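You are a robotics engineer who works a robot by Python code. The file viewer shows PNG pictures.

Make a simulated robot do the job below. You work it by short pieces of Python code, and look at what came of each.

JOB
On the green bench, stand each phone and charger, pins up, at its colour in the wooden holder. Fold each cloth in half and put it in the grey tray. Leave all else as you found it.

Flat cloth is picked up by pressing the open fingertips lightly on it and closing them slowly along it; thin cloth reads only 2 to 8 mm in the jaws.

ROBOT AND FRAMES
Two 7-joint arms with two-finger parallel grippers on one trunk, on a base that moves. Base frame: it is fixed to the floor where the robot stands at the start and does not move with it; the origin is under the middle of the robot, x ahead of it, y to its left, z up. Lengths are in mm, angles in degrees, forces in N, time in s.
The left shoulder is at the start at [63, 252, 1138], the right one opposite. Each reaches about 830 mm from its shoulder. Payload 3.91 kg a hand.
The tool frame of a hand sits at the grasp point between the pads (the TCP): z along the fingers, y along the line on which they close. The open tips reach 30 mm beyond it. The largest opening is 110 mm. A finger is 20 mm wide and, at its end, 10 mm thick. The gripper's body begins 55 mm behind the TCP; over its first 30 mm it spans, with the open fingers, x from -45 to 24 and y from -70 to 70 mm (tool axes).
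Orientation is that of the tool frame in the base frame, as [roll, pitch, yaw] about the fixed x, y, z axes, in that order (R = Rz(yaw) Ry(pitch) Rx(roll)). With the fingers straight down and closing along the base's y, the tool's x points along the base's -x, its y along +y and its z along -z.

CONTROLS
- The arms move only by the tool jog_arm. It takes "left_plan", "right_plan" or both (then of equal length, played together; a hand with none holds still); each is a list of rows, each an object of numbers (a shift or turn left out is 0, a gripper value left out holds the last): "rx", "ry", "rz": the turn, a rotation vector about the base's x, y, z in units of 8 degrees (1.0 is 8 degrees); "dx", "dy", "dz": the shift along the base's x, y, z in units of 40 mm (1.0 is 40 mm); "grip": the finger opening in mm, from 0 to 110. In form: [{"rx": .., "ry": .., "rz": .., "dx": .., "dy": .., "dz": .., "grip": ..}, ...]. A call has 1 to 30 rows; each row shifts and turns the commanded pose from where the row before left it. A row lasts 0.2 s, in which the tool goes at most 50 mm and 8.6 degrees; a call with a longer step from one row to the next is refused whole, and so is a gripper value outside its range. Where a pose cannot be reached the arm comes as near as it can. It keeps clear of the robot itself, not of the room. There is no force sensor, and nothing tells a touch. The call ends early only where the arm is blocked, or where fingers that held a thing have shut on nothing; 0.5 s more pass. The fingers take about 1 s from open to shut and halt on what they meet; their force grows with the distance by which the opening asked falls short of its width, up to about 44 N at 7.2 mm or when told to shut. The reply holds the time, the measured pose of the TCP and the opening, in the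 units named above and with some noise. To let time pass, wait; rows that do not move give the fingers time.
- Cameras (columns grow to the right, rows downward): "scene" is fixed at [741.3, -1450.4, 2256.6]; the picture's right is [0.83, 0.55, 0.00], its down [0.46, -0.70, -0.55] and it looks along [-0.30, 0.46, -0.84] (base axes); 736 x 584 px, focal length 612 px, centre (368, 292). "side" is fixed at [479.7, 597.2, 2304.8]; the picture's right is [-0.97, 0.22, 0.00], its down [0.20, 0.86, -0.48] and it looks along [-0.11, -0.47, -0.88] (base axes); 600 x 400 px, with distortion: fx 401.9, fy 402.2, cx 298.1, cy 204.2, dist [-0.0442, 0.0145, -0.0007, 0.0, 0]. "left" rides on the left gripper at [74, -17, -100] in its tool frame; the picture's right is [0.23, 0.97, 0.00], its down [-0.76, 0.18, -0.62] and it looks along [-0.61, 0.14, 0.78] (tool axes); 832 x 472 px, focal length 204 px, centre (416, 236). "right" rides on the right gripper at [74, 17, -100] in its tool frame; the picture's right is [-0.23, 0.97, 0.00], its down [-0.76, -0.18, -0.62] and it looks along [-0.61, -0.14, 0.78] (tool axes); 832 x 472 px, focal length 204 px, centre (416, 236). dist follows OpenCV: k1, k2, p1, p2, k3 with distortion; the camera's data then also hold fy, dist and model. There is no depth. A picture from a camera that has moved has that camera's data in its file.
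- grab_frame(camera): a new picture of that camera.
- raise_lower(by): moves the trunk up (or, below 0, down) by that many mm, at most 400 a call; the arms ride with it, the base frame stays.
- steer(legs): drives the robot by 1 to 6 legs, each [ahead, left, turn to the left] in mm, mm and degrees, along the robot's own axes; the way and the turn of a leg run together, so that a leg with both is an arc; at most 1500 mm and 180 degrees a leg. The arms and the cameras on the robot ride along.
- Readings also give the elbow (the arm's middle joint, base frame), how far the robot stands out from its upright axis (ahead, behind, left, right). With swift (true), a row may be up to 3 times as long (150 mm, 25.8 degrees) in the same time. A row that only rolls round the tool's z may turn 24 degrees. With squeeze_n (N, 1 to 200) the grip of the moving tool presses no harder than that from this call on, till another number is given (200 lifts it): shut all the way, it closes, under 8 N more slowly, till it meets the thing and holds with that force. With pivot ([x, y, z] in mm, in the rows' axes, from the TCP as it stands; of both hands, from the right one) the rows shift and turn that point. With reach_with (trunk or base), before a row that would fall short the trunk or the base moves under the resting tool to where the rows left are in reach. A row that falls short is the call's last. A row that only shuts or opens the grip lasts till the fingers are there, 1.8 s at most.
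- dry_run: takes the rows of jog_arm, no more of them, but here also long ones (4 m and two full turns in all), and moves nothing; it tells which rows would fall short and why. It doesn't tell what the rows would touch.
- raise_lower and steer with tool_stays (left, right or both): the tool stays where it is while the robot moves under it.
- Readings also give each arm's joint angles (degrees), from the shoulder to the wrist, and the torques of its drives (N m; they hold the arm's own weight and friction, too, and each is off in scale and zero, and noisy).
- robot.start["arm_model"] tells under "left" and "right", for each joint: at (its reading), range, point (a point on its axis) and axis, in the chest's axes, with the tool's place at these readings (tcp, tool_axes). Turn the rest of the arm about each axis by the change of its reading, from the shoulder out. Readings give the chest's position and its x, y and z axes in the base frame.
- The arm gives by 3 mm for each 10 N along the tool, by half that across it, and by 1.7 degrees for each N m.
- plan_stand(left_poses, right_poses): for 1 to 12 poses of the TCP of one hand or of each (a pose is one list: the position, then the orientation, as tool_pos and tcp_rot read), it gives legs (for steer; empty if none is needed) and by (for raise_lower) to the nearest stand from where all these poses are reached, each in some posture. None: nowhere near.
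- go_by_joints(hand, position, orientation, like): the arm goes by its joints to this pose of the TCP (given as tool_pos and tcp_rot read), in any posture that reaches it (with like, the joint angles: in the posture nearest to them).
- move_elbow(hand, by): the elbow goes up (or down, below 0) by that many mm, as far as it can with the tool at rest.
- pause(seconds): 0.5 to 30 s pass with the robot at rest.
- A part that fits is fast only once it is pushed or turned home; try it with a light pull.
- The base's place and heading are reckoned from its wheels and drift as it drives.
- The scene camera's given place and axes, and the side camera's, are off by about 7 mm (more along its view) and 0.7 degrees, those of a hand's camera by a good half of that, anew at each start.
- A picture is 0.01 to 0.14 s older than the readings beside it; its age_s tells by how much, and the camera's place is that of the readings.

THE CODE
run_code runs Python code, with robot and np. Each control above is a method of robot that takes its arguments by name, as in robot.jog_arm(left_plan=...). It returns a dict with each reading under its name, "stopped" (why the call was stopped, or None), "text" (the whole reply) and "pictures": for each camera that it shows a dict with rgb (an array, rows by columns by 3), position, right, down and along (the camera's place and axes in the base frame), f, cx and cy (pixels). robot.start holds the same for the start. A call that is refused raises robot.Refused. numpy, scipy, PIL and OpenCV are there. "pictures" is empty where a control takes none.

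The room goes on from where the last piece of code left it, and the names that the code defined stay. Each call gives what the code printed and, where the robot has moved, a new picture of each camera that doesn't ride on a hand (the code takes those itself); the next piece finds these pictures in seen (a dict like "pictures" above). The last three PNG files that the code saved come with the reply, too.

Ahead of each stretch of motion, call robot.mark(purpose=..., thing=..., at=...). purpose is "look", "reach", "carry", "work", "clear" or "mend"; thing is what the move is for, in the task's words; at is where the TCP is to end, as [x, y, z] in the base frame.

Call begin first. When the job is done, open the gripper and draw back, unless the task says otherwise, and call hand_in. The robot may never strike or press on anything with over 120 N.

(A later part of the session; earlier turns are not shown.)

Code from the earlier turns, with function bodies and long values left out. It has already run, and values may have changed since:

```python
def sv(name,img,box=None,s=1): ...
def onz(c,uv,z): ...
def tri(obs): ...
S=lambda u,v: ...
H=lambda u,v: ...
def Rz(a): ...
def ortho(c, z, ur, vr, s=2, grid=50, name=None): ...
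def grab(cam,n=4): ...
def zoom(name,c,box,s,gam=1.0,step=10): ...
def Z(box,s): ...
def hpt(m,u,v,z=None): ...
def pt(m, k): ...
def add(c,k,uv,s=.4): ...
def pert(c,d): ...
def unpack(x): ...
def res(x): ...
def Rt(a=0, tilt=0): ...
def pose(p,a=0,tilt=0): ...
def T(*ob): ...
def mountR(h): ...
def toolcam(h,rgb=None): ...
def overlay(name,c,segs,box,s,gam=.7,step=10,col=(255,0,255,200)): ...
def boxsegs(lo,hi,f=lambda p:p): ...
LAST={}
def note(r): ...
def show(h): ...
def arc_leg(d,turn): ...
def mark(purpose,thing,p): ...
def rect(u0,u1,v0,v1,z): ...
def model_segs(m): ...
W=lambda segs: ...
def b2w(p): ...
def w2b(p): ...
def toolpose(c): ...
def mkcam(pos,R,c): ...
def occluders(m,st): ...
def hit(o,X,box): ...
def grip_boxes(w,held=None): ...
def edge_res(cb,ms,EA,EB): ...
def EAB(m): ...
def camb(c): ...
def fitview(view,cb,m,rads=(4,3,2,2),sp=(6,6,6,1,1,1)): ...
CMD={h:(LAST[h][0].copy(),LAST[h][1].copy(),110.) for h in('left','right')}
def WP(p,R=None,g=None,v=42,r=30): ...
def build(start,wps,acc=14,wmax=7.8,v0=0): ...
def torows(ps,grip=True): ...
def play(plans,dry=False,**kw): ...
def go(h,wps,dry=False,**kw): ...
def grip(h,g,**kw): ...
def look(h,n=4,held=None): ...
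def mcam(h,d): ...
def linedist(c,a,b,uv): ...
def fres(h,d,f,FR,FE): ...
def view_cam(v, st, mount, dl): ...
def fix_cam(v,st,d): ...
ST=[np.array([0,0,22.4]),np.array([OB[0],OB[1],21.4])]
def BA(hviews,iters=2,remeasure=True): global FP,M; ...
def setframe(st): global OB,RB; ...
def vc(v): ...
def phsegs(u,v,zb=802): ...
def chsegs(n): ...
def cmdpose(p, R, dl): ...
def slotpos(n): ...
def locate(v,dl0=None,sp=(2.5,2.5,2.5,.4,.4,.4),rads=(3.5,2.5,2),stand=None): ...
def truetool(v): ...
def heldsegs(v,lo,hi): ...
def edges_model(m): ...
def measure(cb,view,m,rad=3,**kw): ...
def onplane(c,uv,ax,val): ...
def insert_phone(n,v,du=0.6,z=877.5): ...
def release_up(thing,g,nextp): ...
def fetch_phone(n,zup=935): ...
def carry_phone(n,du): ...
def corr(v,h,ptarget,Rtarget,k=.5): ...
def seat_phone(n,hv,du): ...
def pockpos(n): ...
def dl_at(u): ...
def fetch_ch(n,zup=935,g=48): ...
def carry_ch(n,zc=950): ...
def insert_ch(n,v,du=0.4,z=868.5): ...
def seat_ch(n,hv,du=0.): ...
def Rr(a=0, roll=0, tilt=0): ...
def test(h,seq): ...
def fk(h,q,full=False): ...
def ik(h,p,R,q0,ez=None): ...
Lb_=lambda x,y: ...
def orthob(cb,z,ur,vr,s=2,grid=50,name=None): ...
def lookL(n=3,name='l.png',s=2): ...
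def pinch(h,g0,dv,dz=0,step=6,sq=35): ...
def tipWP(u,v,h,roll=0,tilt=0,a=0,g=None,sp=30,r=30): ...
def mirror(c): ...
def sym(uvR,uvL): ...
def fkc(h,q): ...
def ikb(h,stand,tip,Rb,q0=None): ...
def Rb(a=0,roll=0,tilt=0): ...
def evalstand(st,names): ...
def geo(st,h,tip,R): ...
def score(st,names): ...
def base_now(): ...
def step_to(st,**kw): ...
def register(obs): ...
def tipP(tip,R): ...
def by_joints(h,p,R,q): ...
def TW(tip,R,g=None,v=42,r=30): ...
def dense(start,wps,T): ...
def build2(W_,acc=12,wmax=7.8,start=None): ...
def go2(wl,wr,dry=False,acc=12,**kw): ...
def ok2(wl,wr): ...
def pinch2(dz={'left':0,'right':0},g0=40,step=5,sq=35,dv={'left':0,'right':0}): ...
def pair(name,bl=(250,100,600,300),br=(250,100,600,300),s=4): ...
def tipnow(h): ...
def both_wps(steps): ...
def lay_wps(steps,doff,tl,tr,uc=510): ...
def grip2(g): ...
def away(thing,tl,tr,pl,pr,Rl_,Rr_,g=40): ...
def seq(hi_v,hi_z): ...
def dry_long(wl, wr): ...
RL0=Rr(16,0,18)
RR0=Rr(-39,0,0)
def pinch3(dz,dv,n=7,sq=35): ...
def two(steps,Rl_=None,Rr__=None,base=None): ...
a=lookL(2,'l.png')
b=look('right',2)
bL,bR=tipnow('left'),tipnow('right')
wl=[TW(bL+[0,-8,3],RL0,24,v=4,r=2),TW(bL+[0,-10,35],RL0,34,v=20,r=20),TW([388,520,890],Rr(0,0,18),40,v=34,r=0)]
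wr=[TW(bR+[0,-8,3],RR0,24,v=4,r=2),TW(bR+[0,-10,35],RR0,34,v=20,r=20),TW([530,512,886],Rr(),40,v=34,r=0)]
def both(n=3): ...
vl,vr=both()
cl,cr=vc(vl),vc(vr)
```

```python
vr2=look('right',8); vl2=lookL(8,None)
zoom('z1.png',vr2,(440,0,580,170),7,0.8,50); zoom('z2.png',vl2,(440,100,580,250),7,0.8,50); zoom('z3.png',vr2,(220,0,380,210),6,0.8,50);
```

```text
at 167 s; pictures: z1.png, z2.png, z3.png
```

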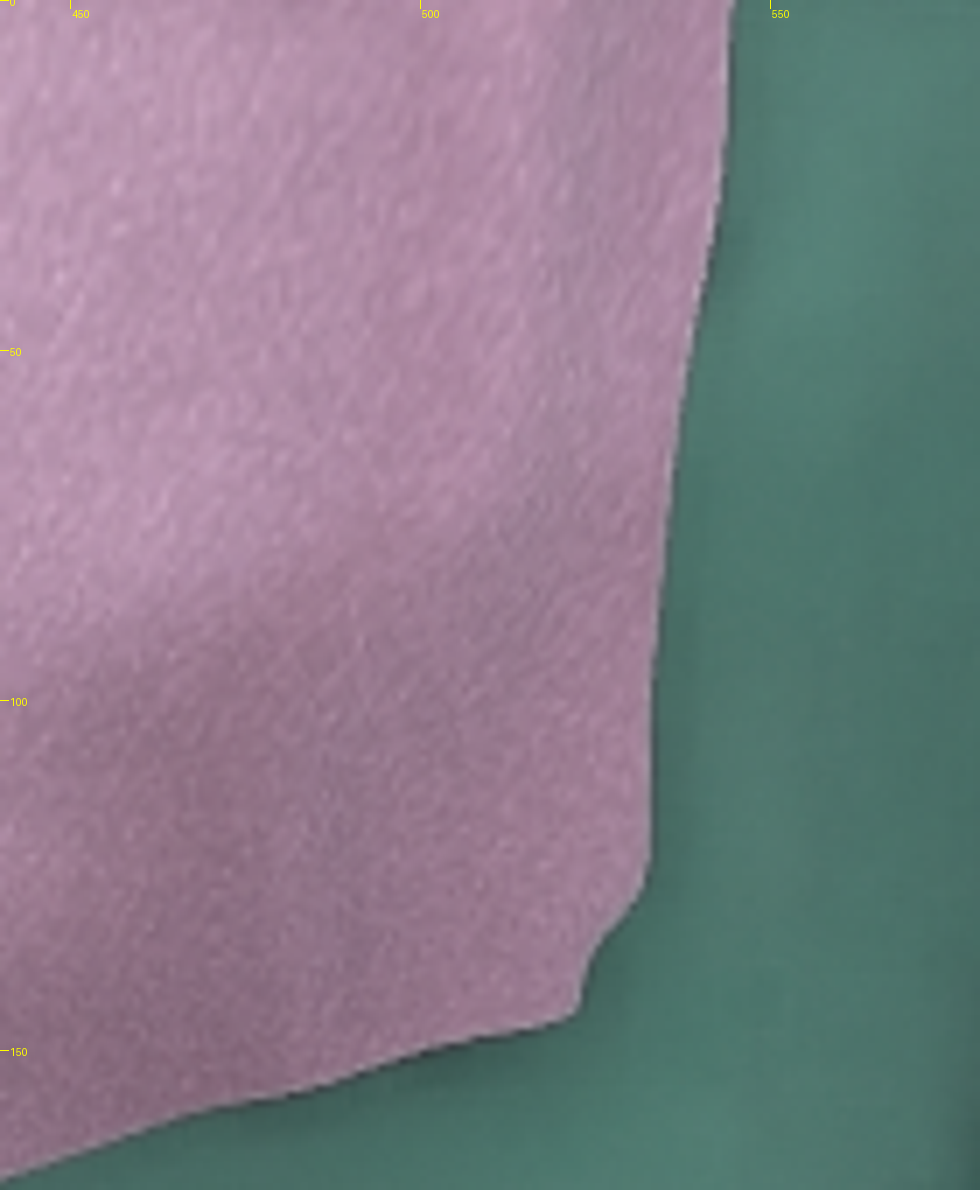

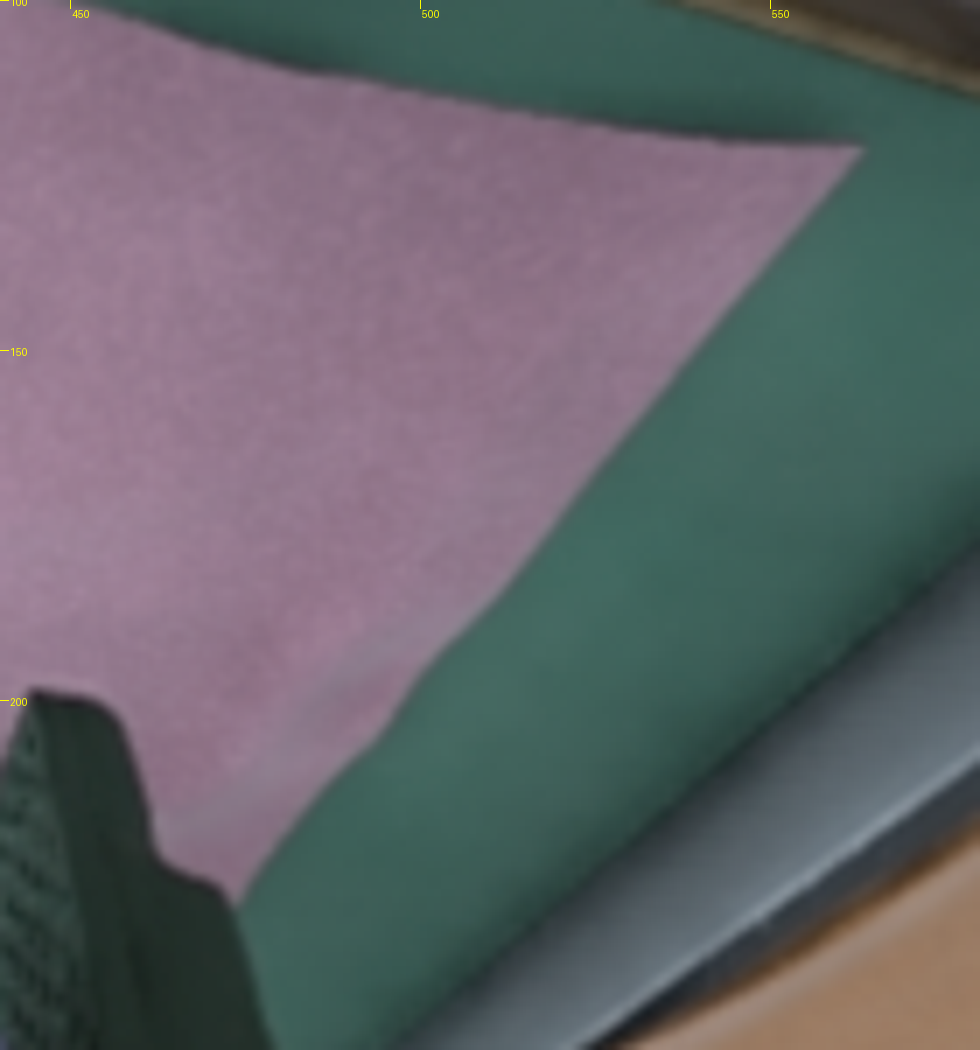

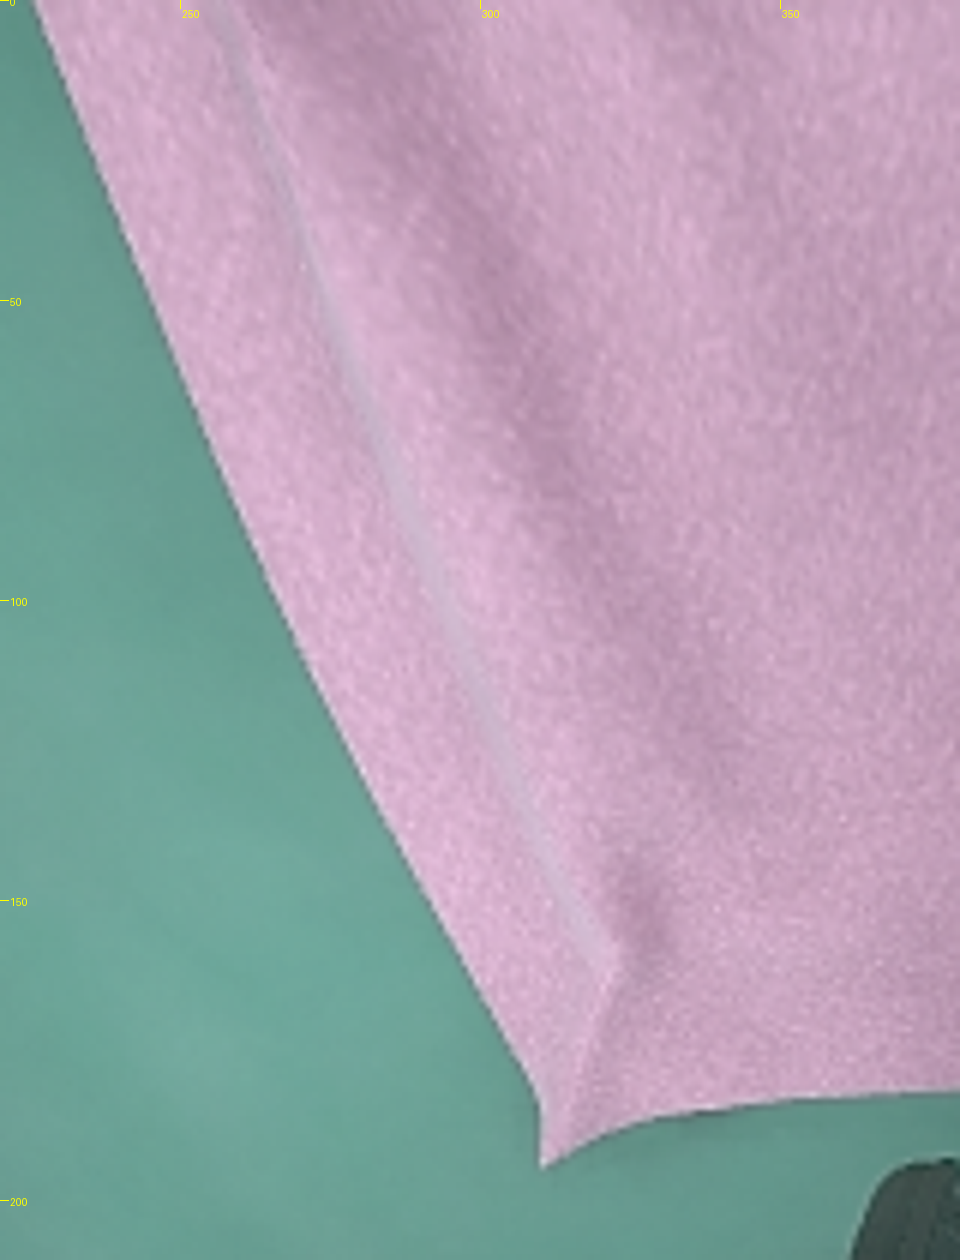

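```python
def touch(thing,pL,pR,RL,RR,g=40):
    pL=np.array(pL,float); pR=np.array(pR,float)
    wl=[TW(pL+[0,0,12],RL,g,v=30,r=4),TW(pL,RL,g,v=6,r=0)]; wr=[TW(pR+[0,0,12],RR,g,v=30,r=4),TW(pR,RR,g,v=6,r=0)]
    assert ok2(wl,wr)
    mark('reach',thing,w2b(wr[-1]['p'])); return go2(wl,wr)
touch('pink cloth',[384.5,512.5,804.3],[527,509,799.3],Rr(0,0,18),Rr())
ez_=[(w2b(LAST[h][0])-w2b(CMD[h][0]))[2] for h in('left','right')]; print(ez_)
if min(ez_)>1.2:
    pinch2({'left':-.5,'right':0})
a,b=pair('p.png',(250,60,600,280),(250,60,600,280),3.5)
```

```text
every row is in reach
rows 7 t 169.4 err [ 0.2 -0.4  1.5] left bench [375.4 512.1 834.3] rot [-0.0, -18.1, -0.08] w 38.6 q [99.1, 17.6, -102.9, 130.5, 49.1, -80.7, 69.7] elb [ 177.4  786.3 1040.8] stopped None
rows 7 t 169.4 err [ 0.2 -0.6  2.8] right bench [527.2 508.4 832.1] rot [-0.2, -0.3, 0.02] w 38.3 q [105.8, 34.6, -100.4, 116.7, -105.2, 79.8, -48.4] elb [ 705.2  265.2 1086.1] stopped None
[np.float64(1.468304511145334), np.float64(2.800000000000068)]
rows 10 t 173.2 err [ 0.4 -0.4  2. ] left bench [375.6 512.1 834.3] rot [-0.1, -18.4, -0.18] w 2.0 q [99.0, 17.8, -102.9, 130.6, 48.7, -80.6, 69.6] elb [ 176.5  786.5 1041. ] stopped None
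rows 10 t 173.2 err [-0.3 -0.6  2.7] right bench [526.7 508.4 832. ] rot [-0.1, -0.3, -0.08] w 2.3 q [105.7, 34.6, -100.4, 116.9, -105.4, 79.8, -48.1] elb [ 705.2  265.1 1084.8] stopped None
at 173 s; pictures: scene, side, p.png
```

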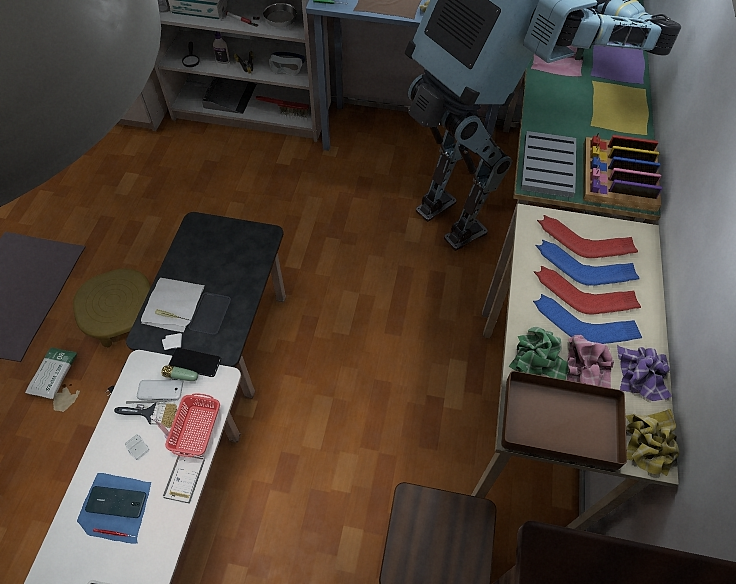

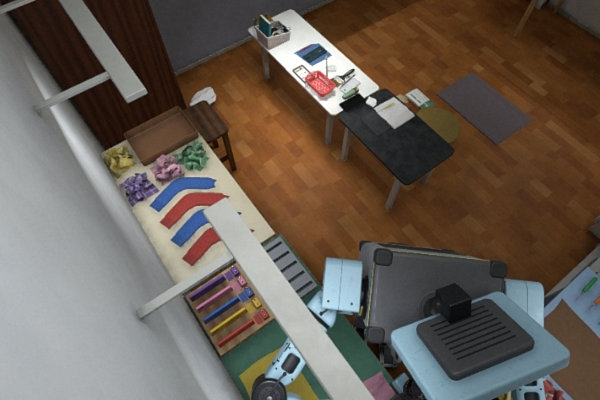

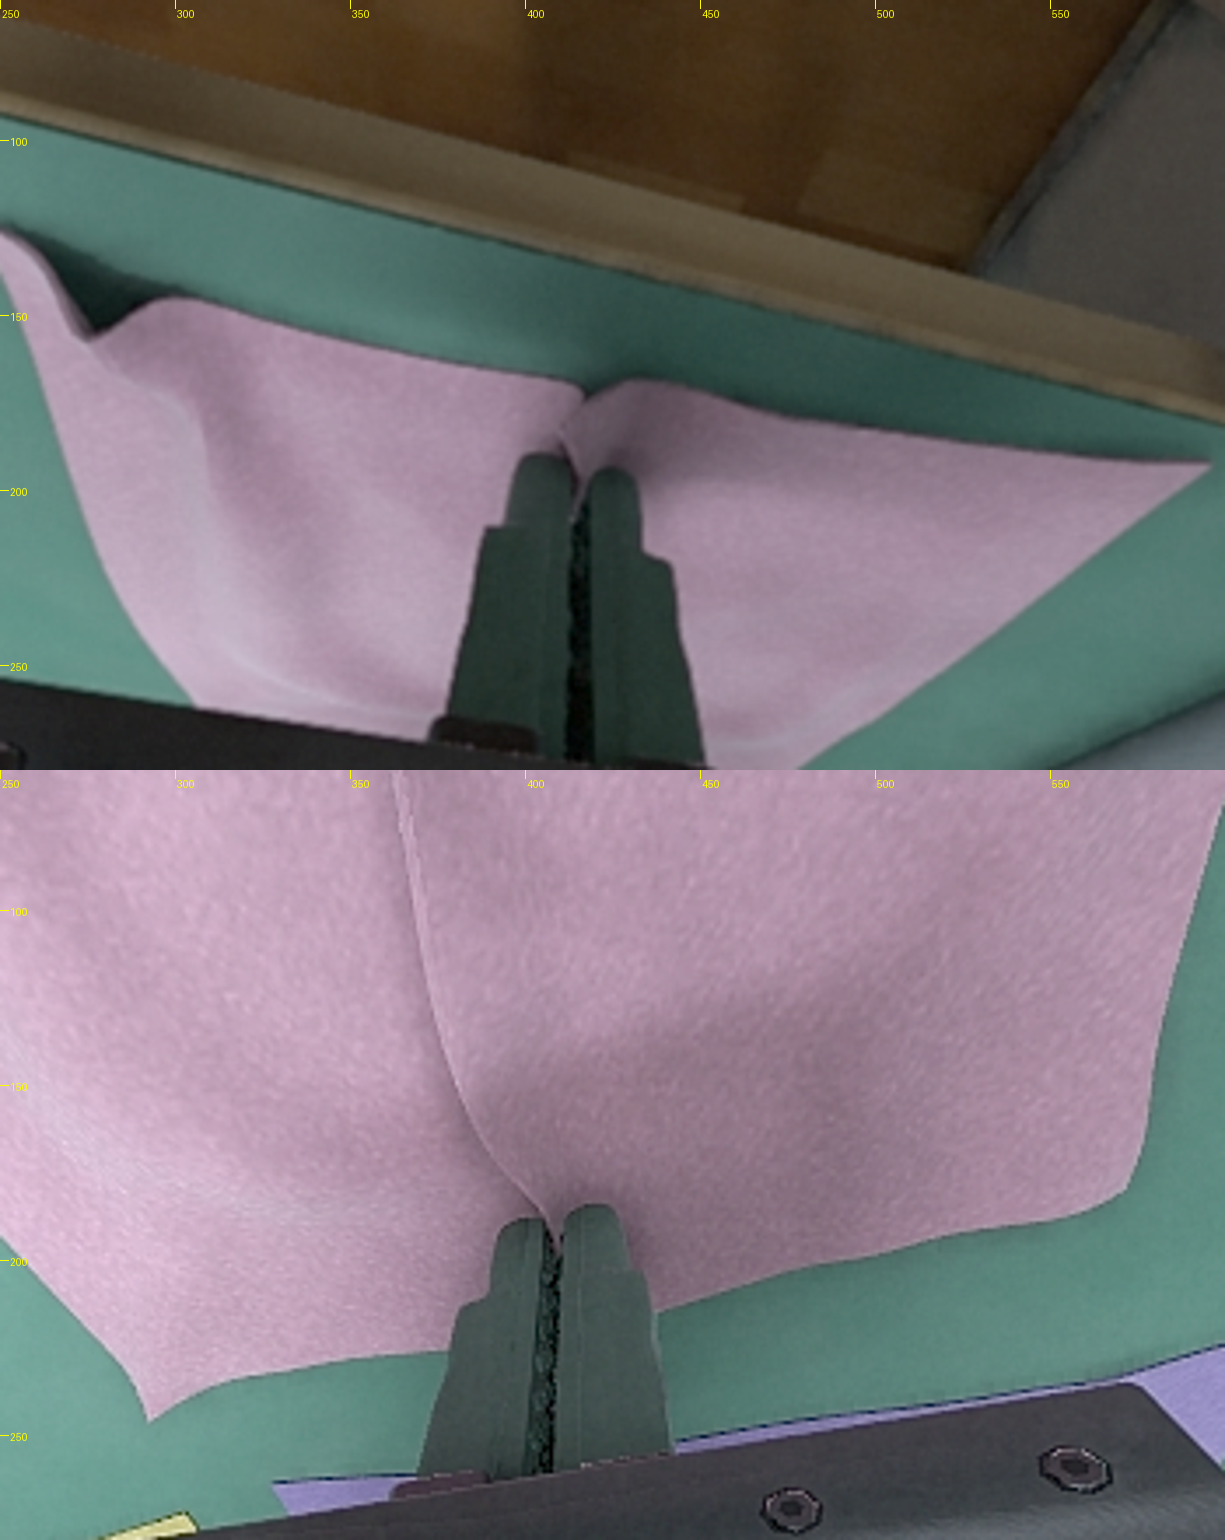

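```python
DO=np.array([tipnow('left')[0]-tipnow('right')[0],6,4.]); print(DO)
wl,wr=both_wps([([0,0,90],0,18,0,22,40),([20,50,170],-4,18,0,26,50)])
w2=lay_wps([(750,972,-20,34,60),(846,947,-35,24,0)],DO,18,0)
wl+=w2[0]; wr+=w2[1]
assert ok2(wl,wr)
mark('carry','pink cloth',w2b(wr[-1]['p'])); go2(wl,wr,acc=6)
vl,vr=both(1)
```

```text
[-142.5    6.     4. ]
every row is in reach
rows 21 t 177.9 err [ 0.3 -0.5  0.7] left bench [432.8 835.1 975.1] rot [36.3, -14.7, -10.58] w 2.0 q [119.3, 36.5, -97.2, 109.7, 51.5, -83.0, 24.5] elb [  86.1  836.8 1154. ] stopped None
rows 21 t 177.9 err [-0.   0.4  0. ] right bench [584.2 829.1 971.6] rot [34.9, 0.2, 0.22] w 2.0 q [111.5, 4.8, -84.1, 59.1, -104.0, 58.1, -77.1] elb [ 615.9  413.8 1118.9] stopped None
at 179 s; pictures: scene, side, l.png, r.png
```

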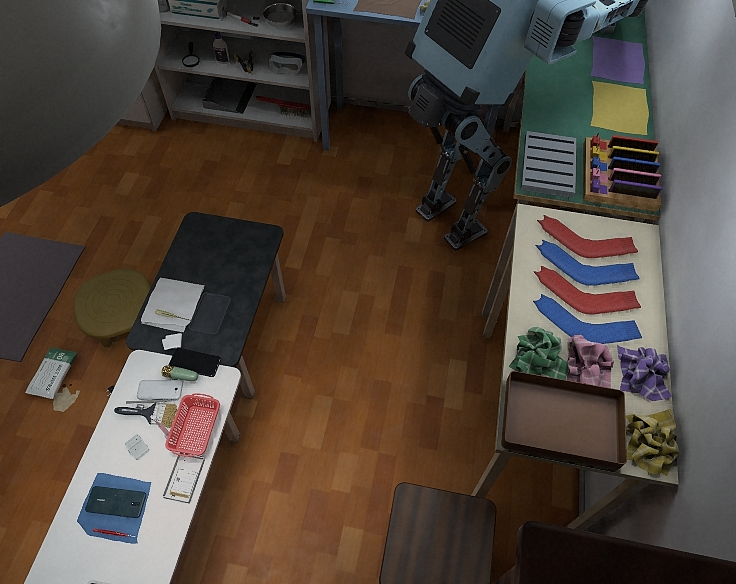

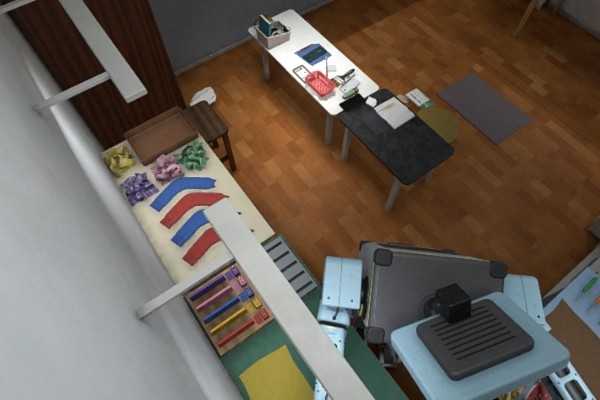

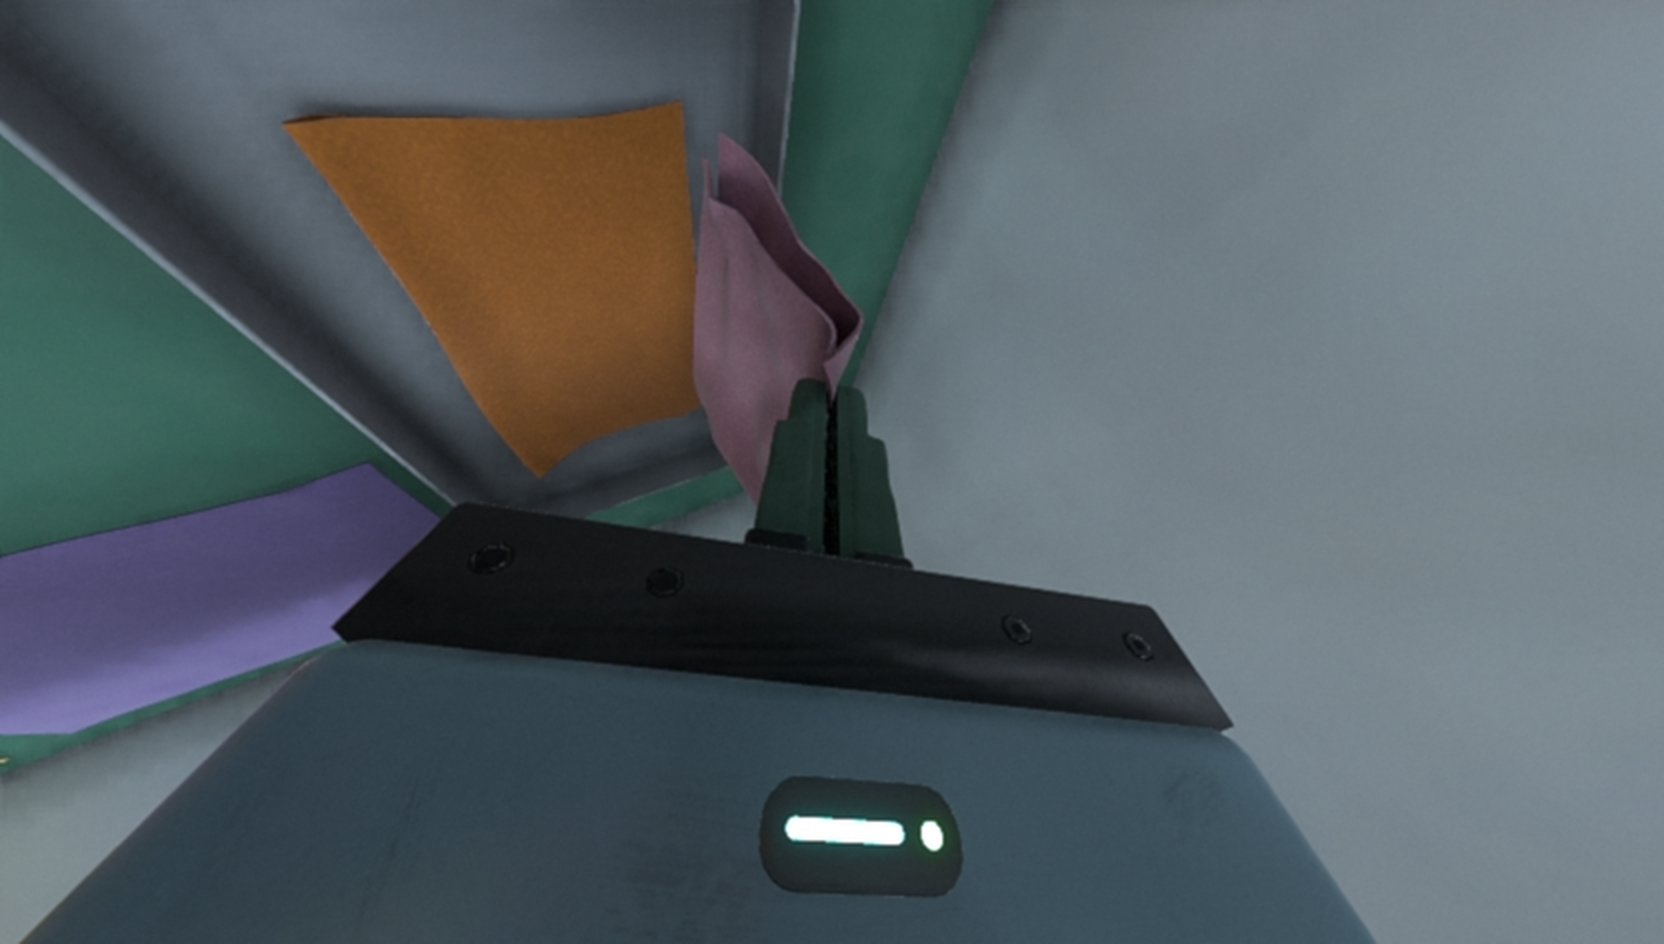

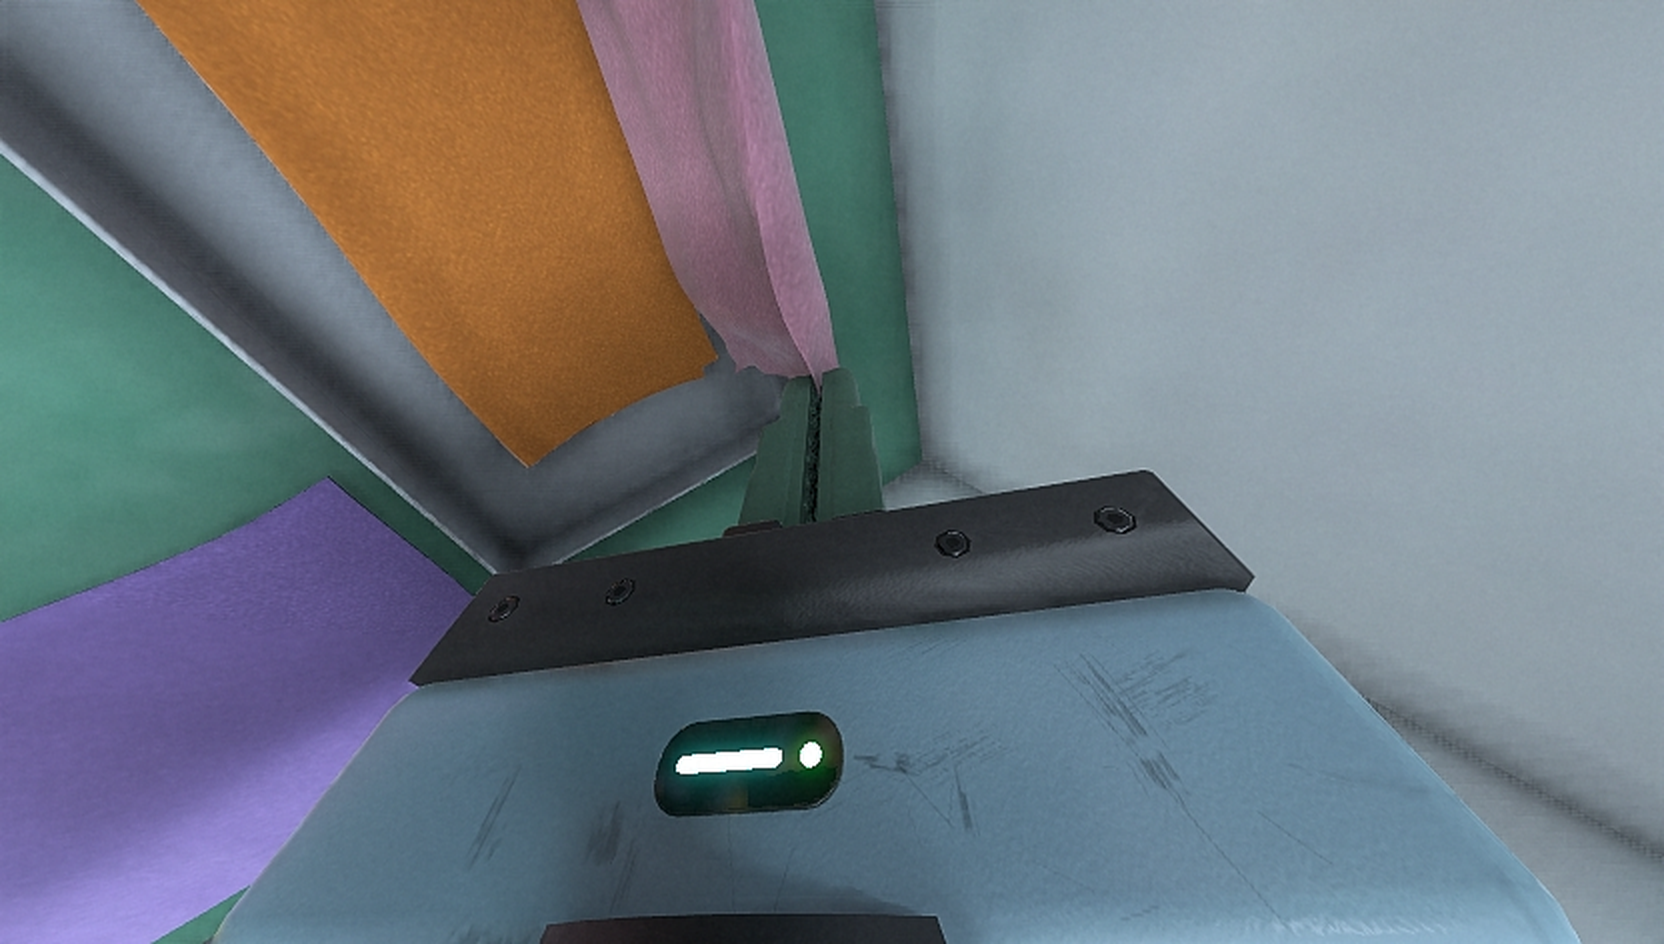

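```python
wl,wr=lay_wps([(840,920,-35,14,12),(798,871,-32,20,20),(742,822,-26,16,0)],DO,18,0)
assert ok2(wl,wr)
mark('carry','pink cloth',w2b(wr[-1]['p'])); go2(wl,wr,acc=7)
vl,vr=both(1)
```

```text
every row is in reach
rows 12 t 181.2 err [-0.3 -0.8  0.3] left bench [432.2 734.7 851.9] rot [27.2, -16.3, -7.98] w 2.0 q [105.2, 29.3, -100.9, 113.1, 42.8, -81.9, 40.3] elb [ 121.8  821.2 1080.1] stopped None
rows 12 t 181.2 err [ 0.2 -0.5  0. ] right bench [584.5 728.3 849. ] rot [26.3, -0.2, 0.02] w 2.0 q [103.7, 18.1, -93.1, 79.9, -111.3, 56.9, -65.9] elb [ 661.1  350.1 1071.9] stopped None
at 181 s; pictures: scene, side, l.png, r.png
```

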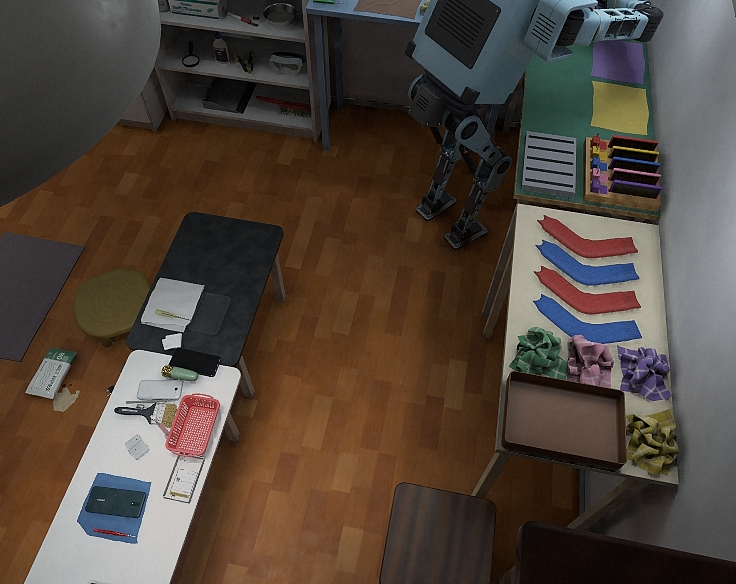

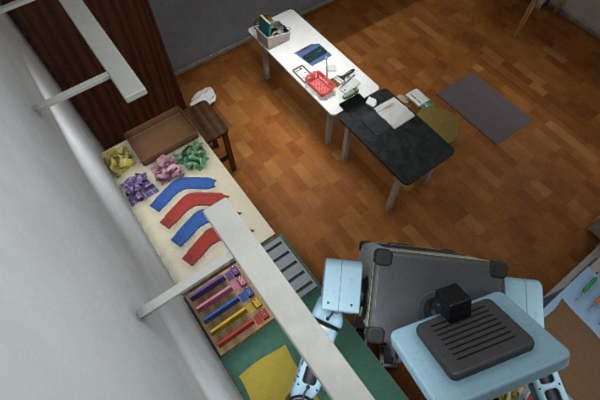

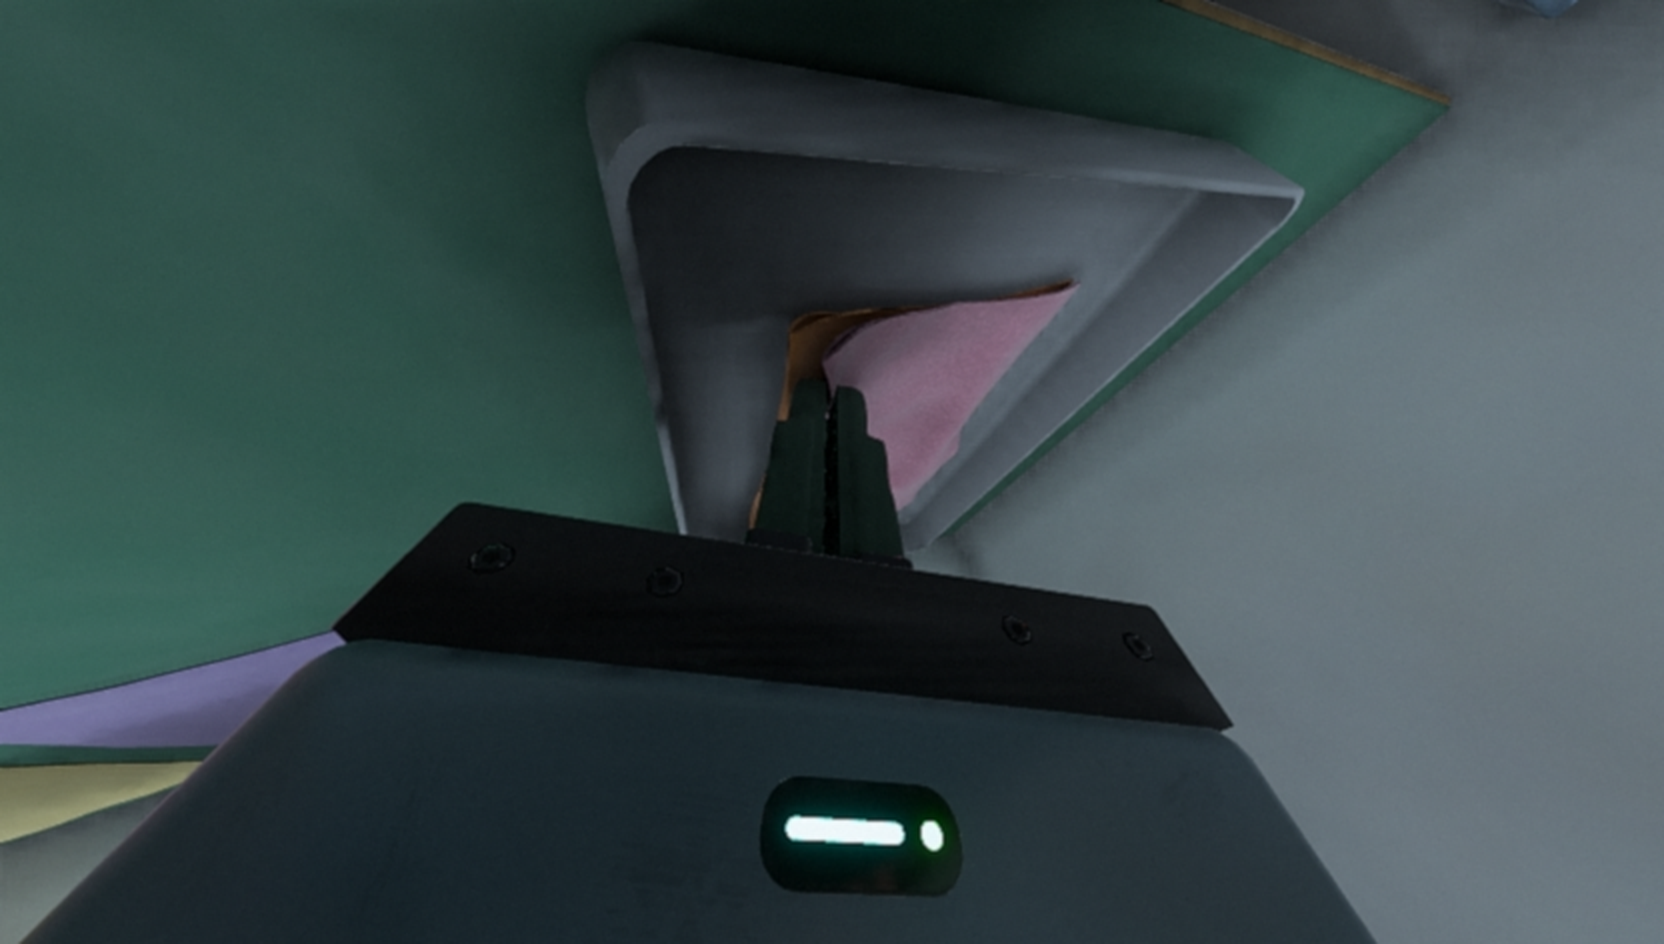

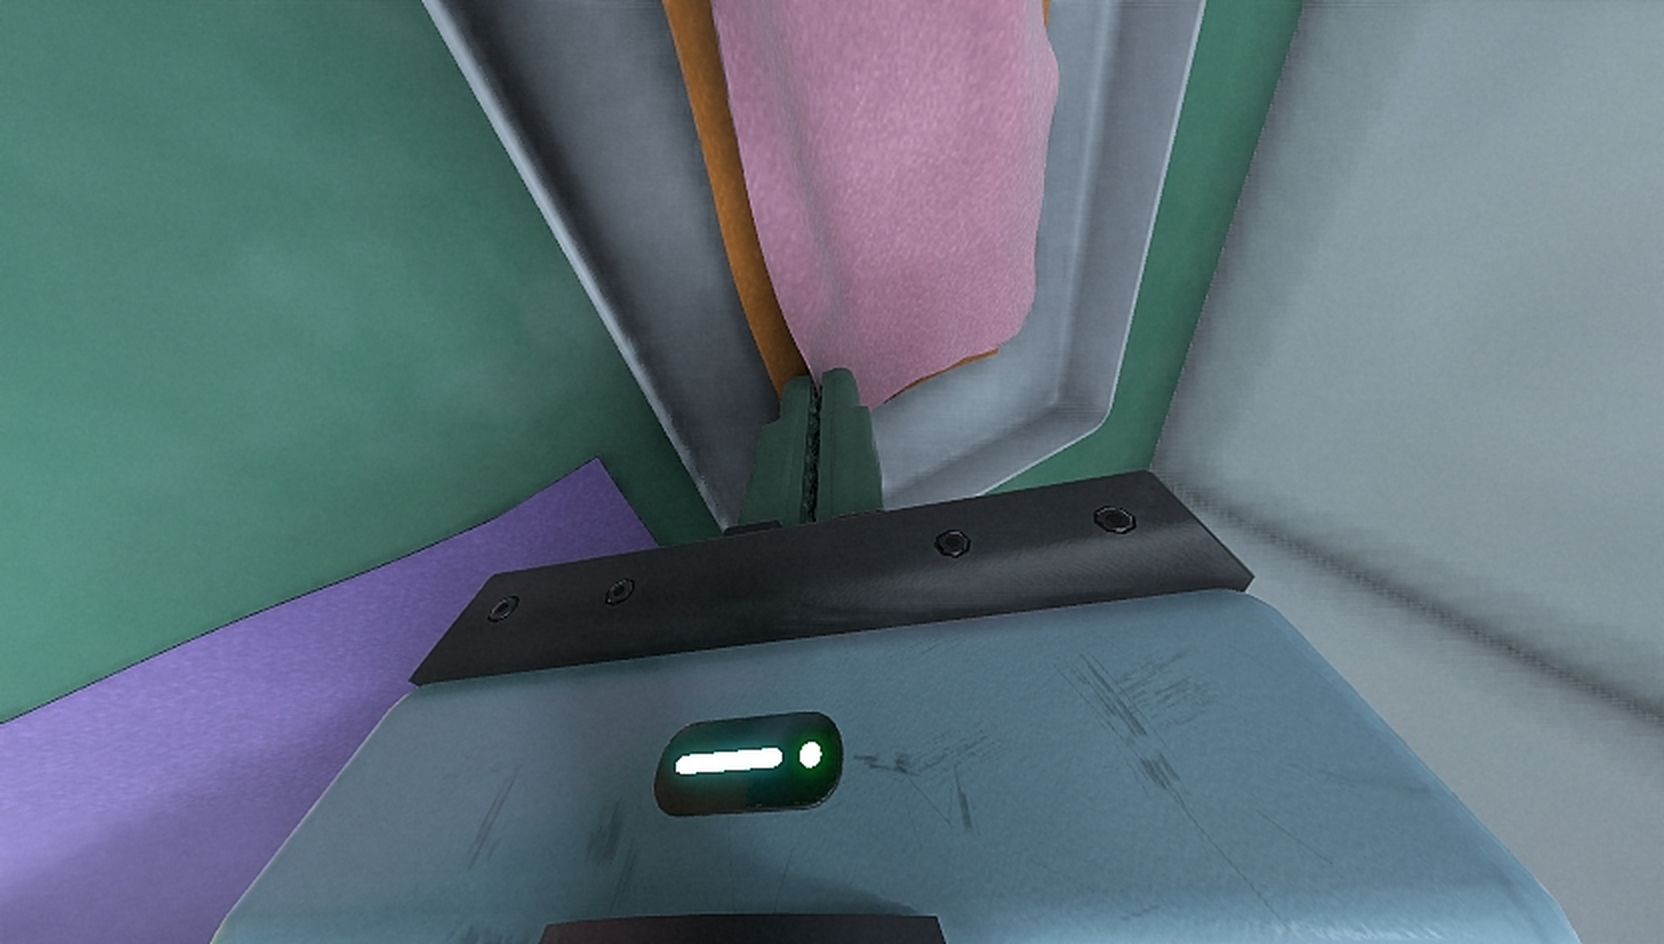

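```python
RLf,RRf=Rr(0,0,32),Rr(0,0,12)
wl,wr=both_wps([([0,-14,30],-26,18,0,18,10),([6,-40,72],-18,20,2,34,50)])
wl.append(TW([592,548,868],RLf,40)); wr.append(TW([736,538,864],RRf,40))
for w in(wl,wr): w[0]['g']=18; w[1]['g']=22
assert ok2(wl,wr)
mark('clear','pink cloth',w2b(wr[1]['p'])); grip2(18)
mark('reach','purple cloth',w2b(wr[-1]['p'])); go2(wl,wr)
vl,vr=both(3)
orthob(vc(vr),801,(560,820),(380,690),3,50,name='or.png');
```

```text
every row is in reach
left bench [432.  734.7 852. ] rot [27.2, -16.3, -7.98] w 18.0 q [105.2, 29.3, -100.9, 113.2, 42.8, -81.9, 40.3] elb [ 120.5  821.3 1079.9] stopped None
right bench [584.3 728.3 849.1] rot [26.3, -0.2, 0.02] w 18.0 q [103.7, 18.1, -93.1, 79.9, -111.2, 56.9, -65.9] elb [ 661.1  350.1 1071.9] stopped None
rows 11 t 184.6 err [ 0. -1. -0.] left bench [576.1 547.  893.4] rot [0.0, -31.8, -0.18] w 40.9 q [100.2, 4.9, -88.8, 97.9, 50.8, -70.0, 48.8] elb [ 239.1  745.1 1052. ] stopped None
rows 11 t 184.6 err [ 0.7 -0.2  0.4] right bench [730.5 537.8 893.7] rot [0.0, -12.2, 0.22] w 41.2 q [114.7, 40.7, -98.9, 94.0, -103.9, 82.7, -77.6] elb [ 717.6  234.3 1132.1] stopped None
at 185 s; pictures: scene, side, l.png, r.png, or.png
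```

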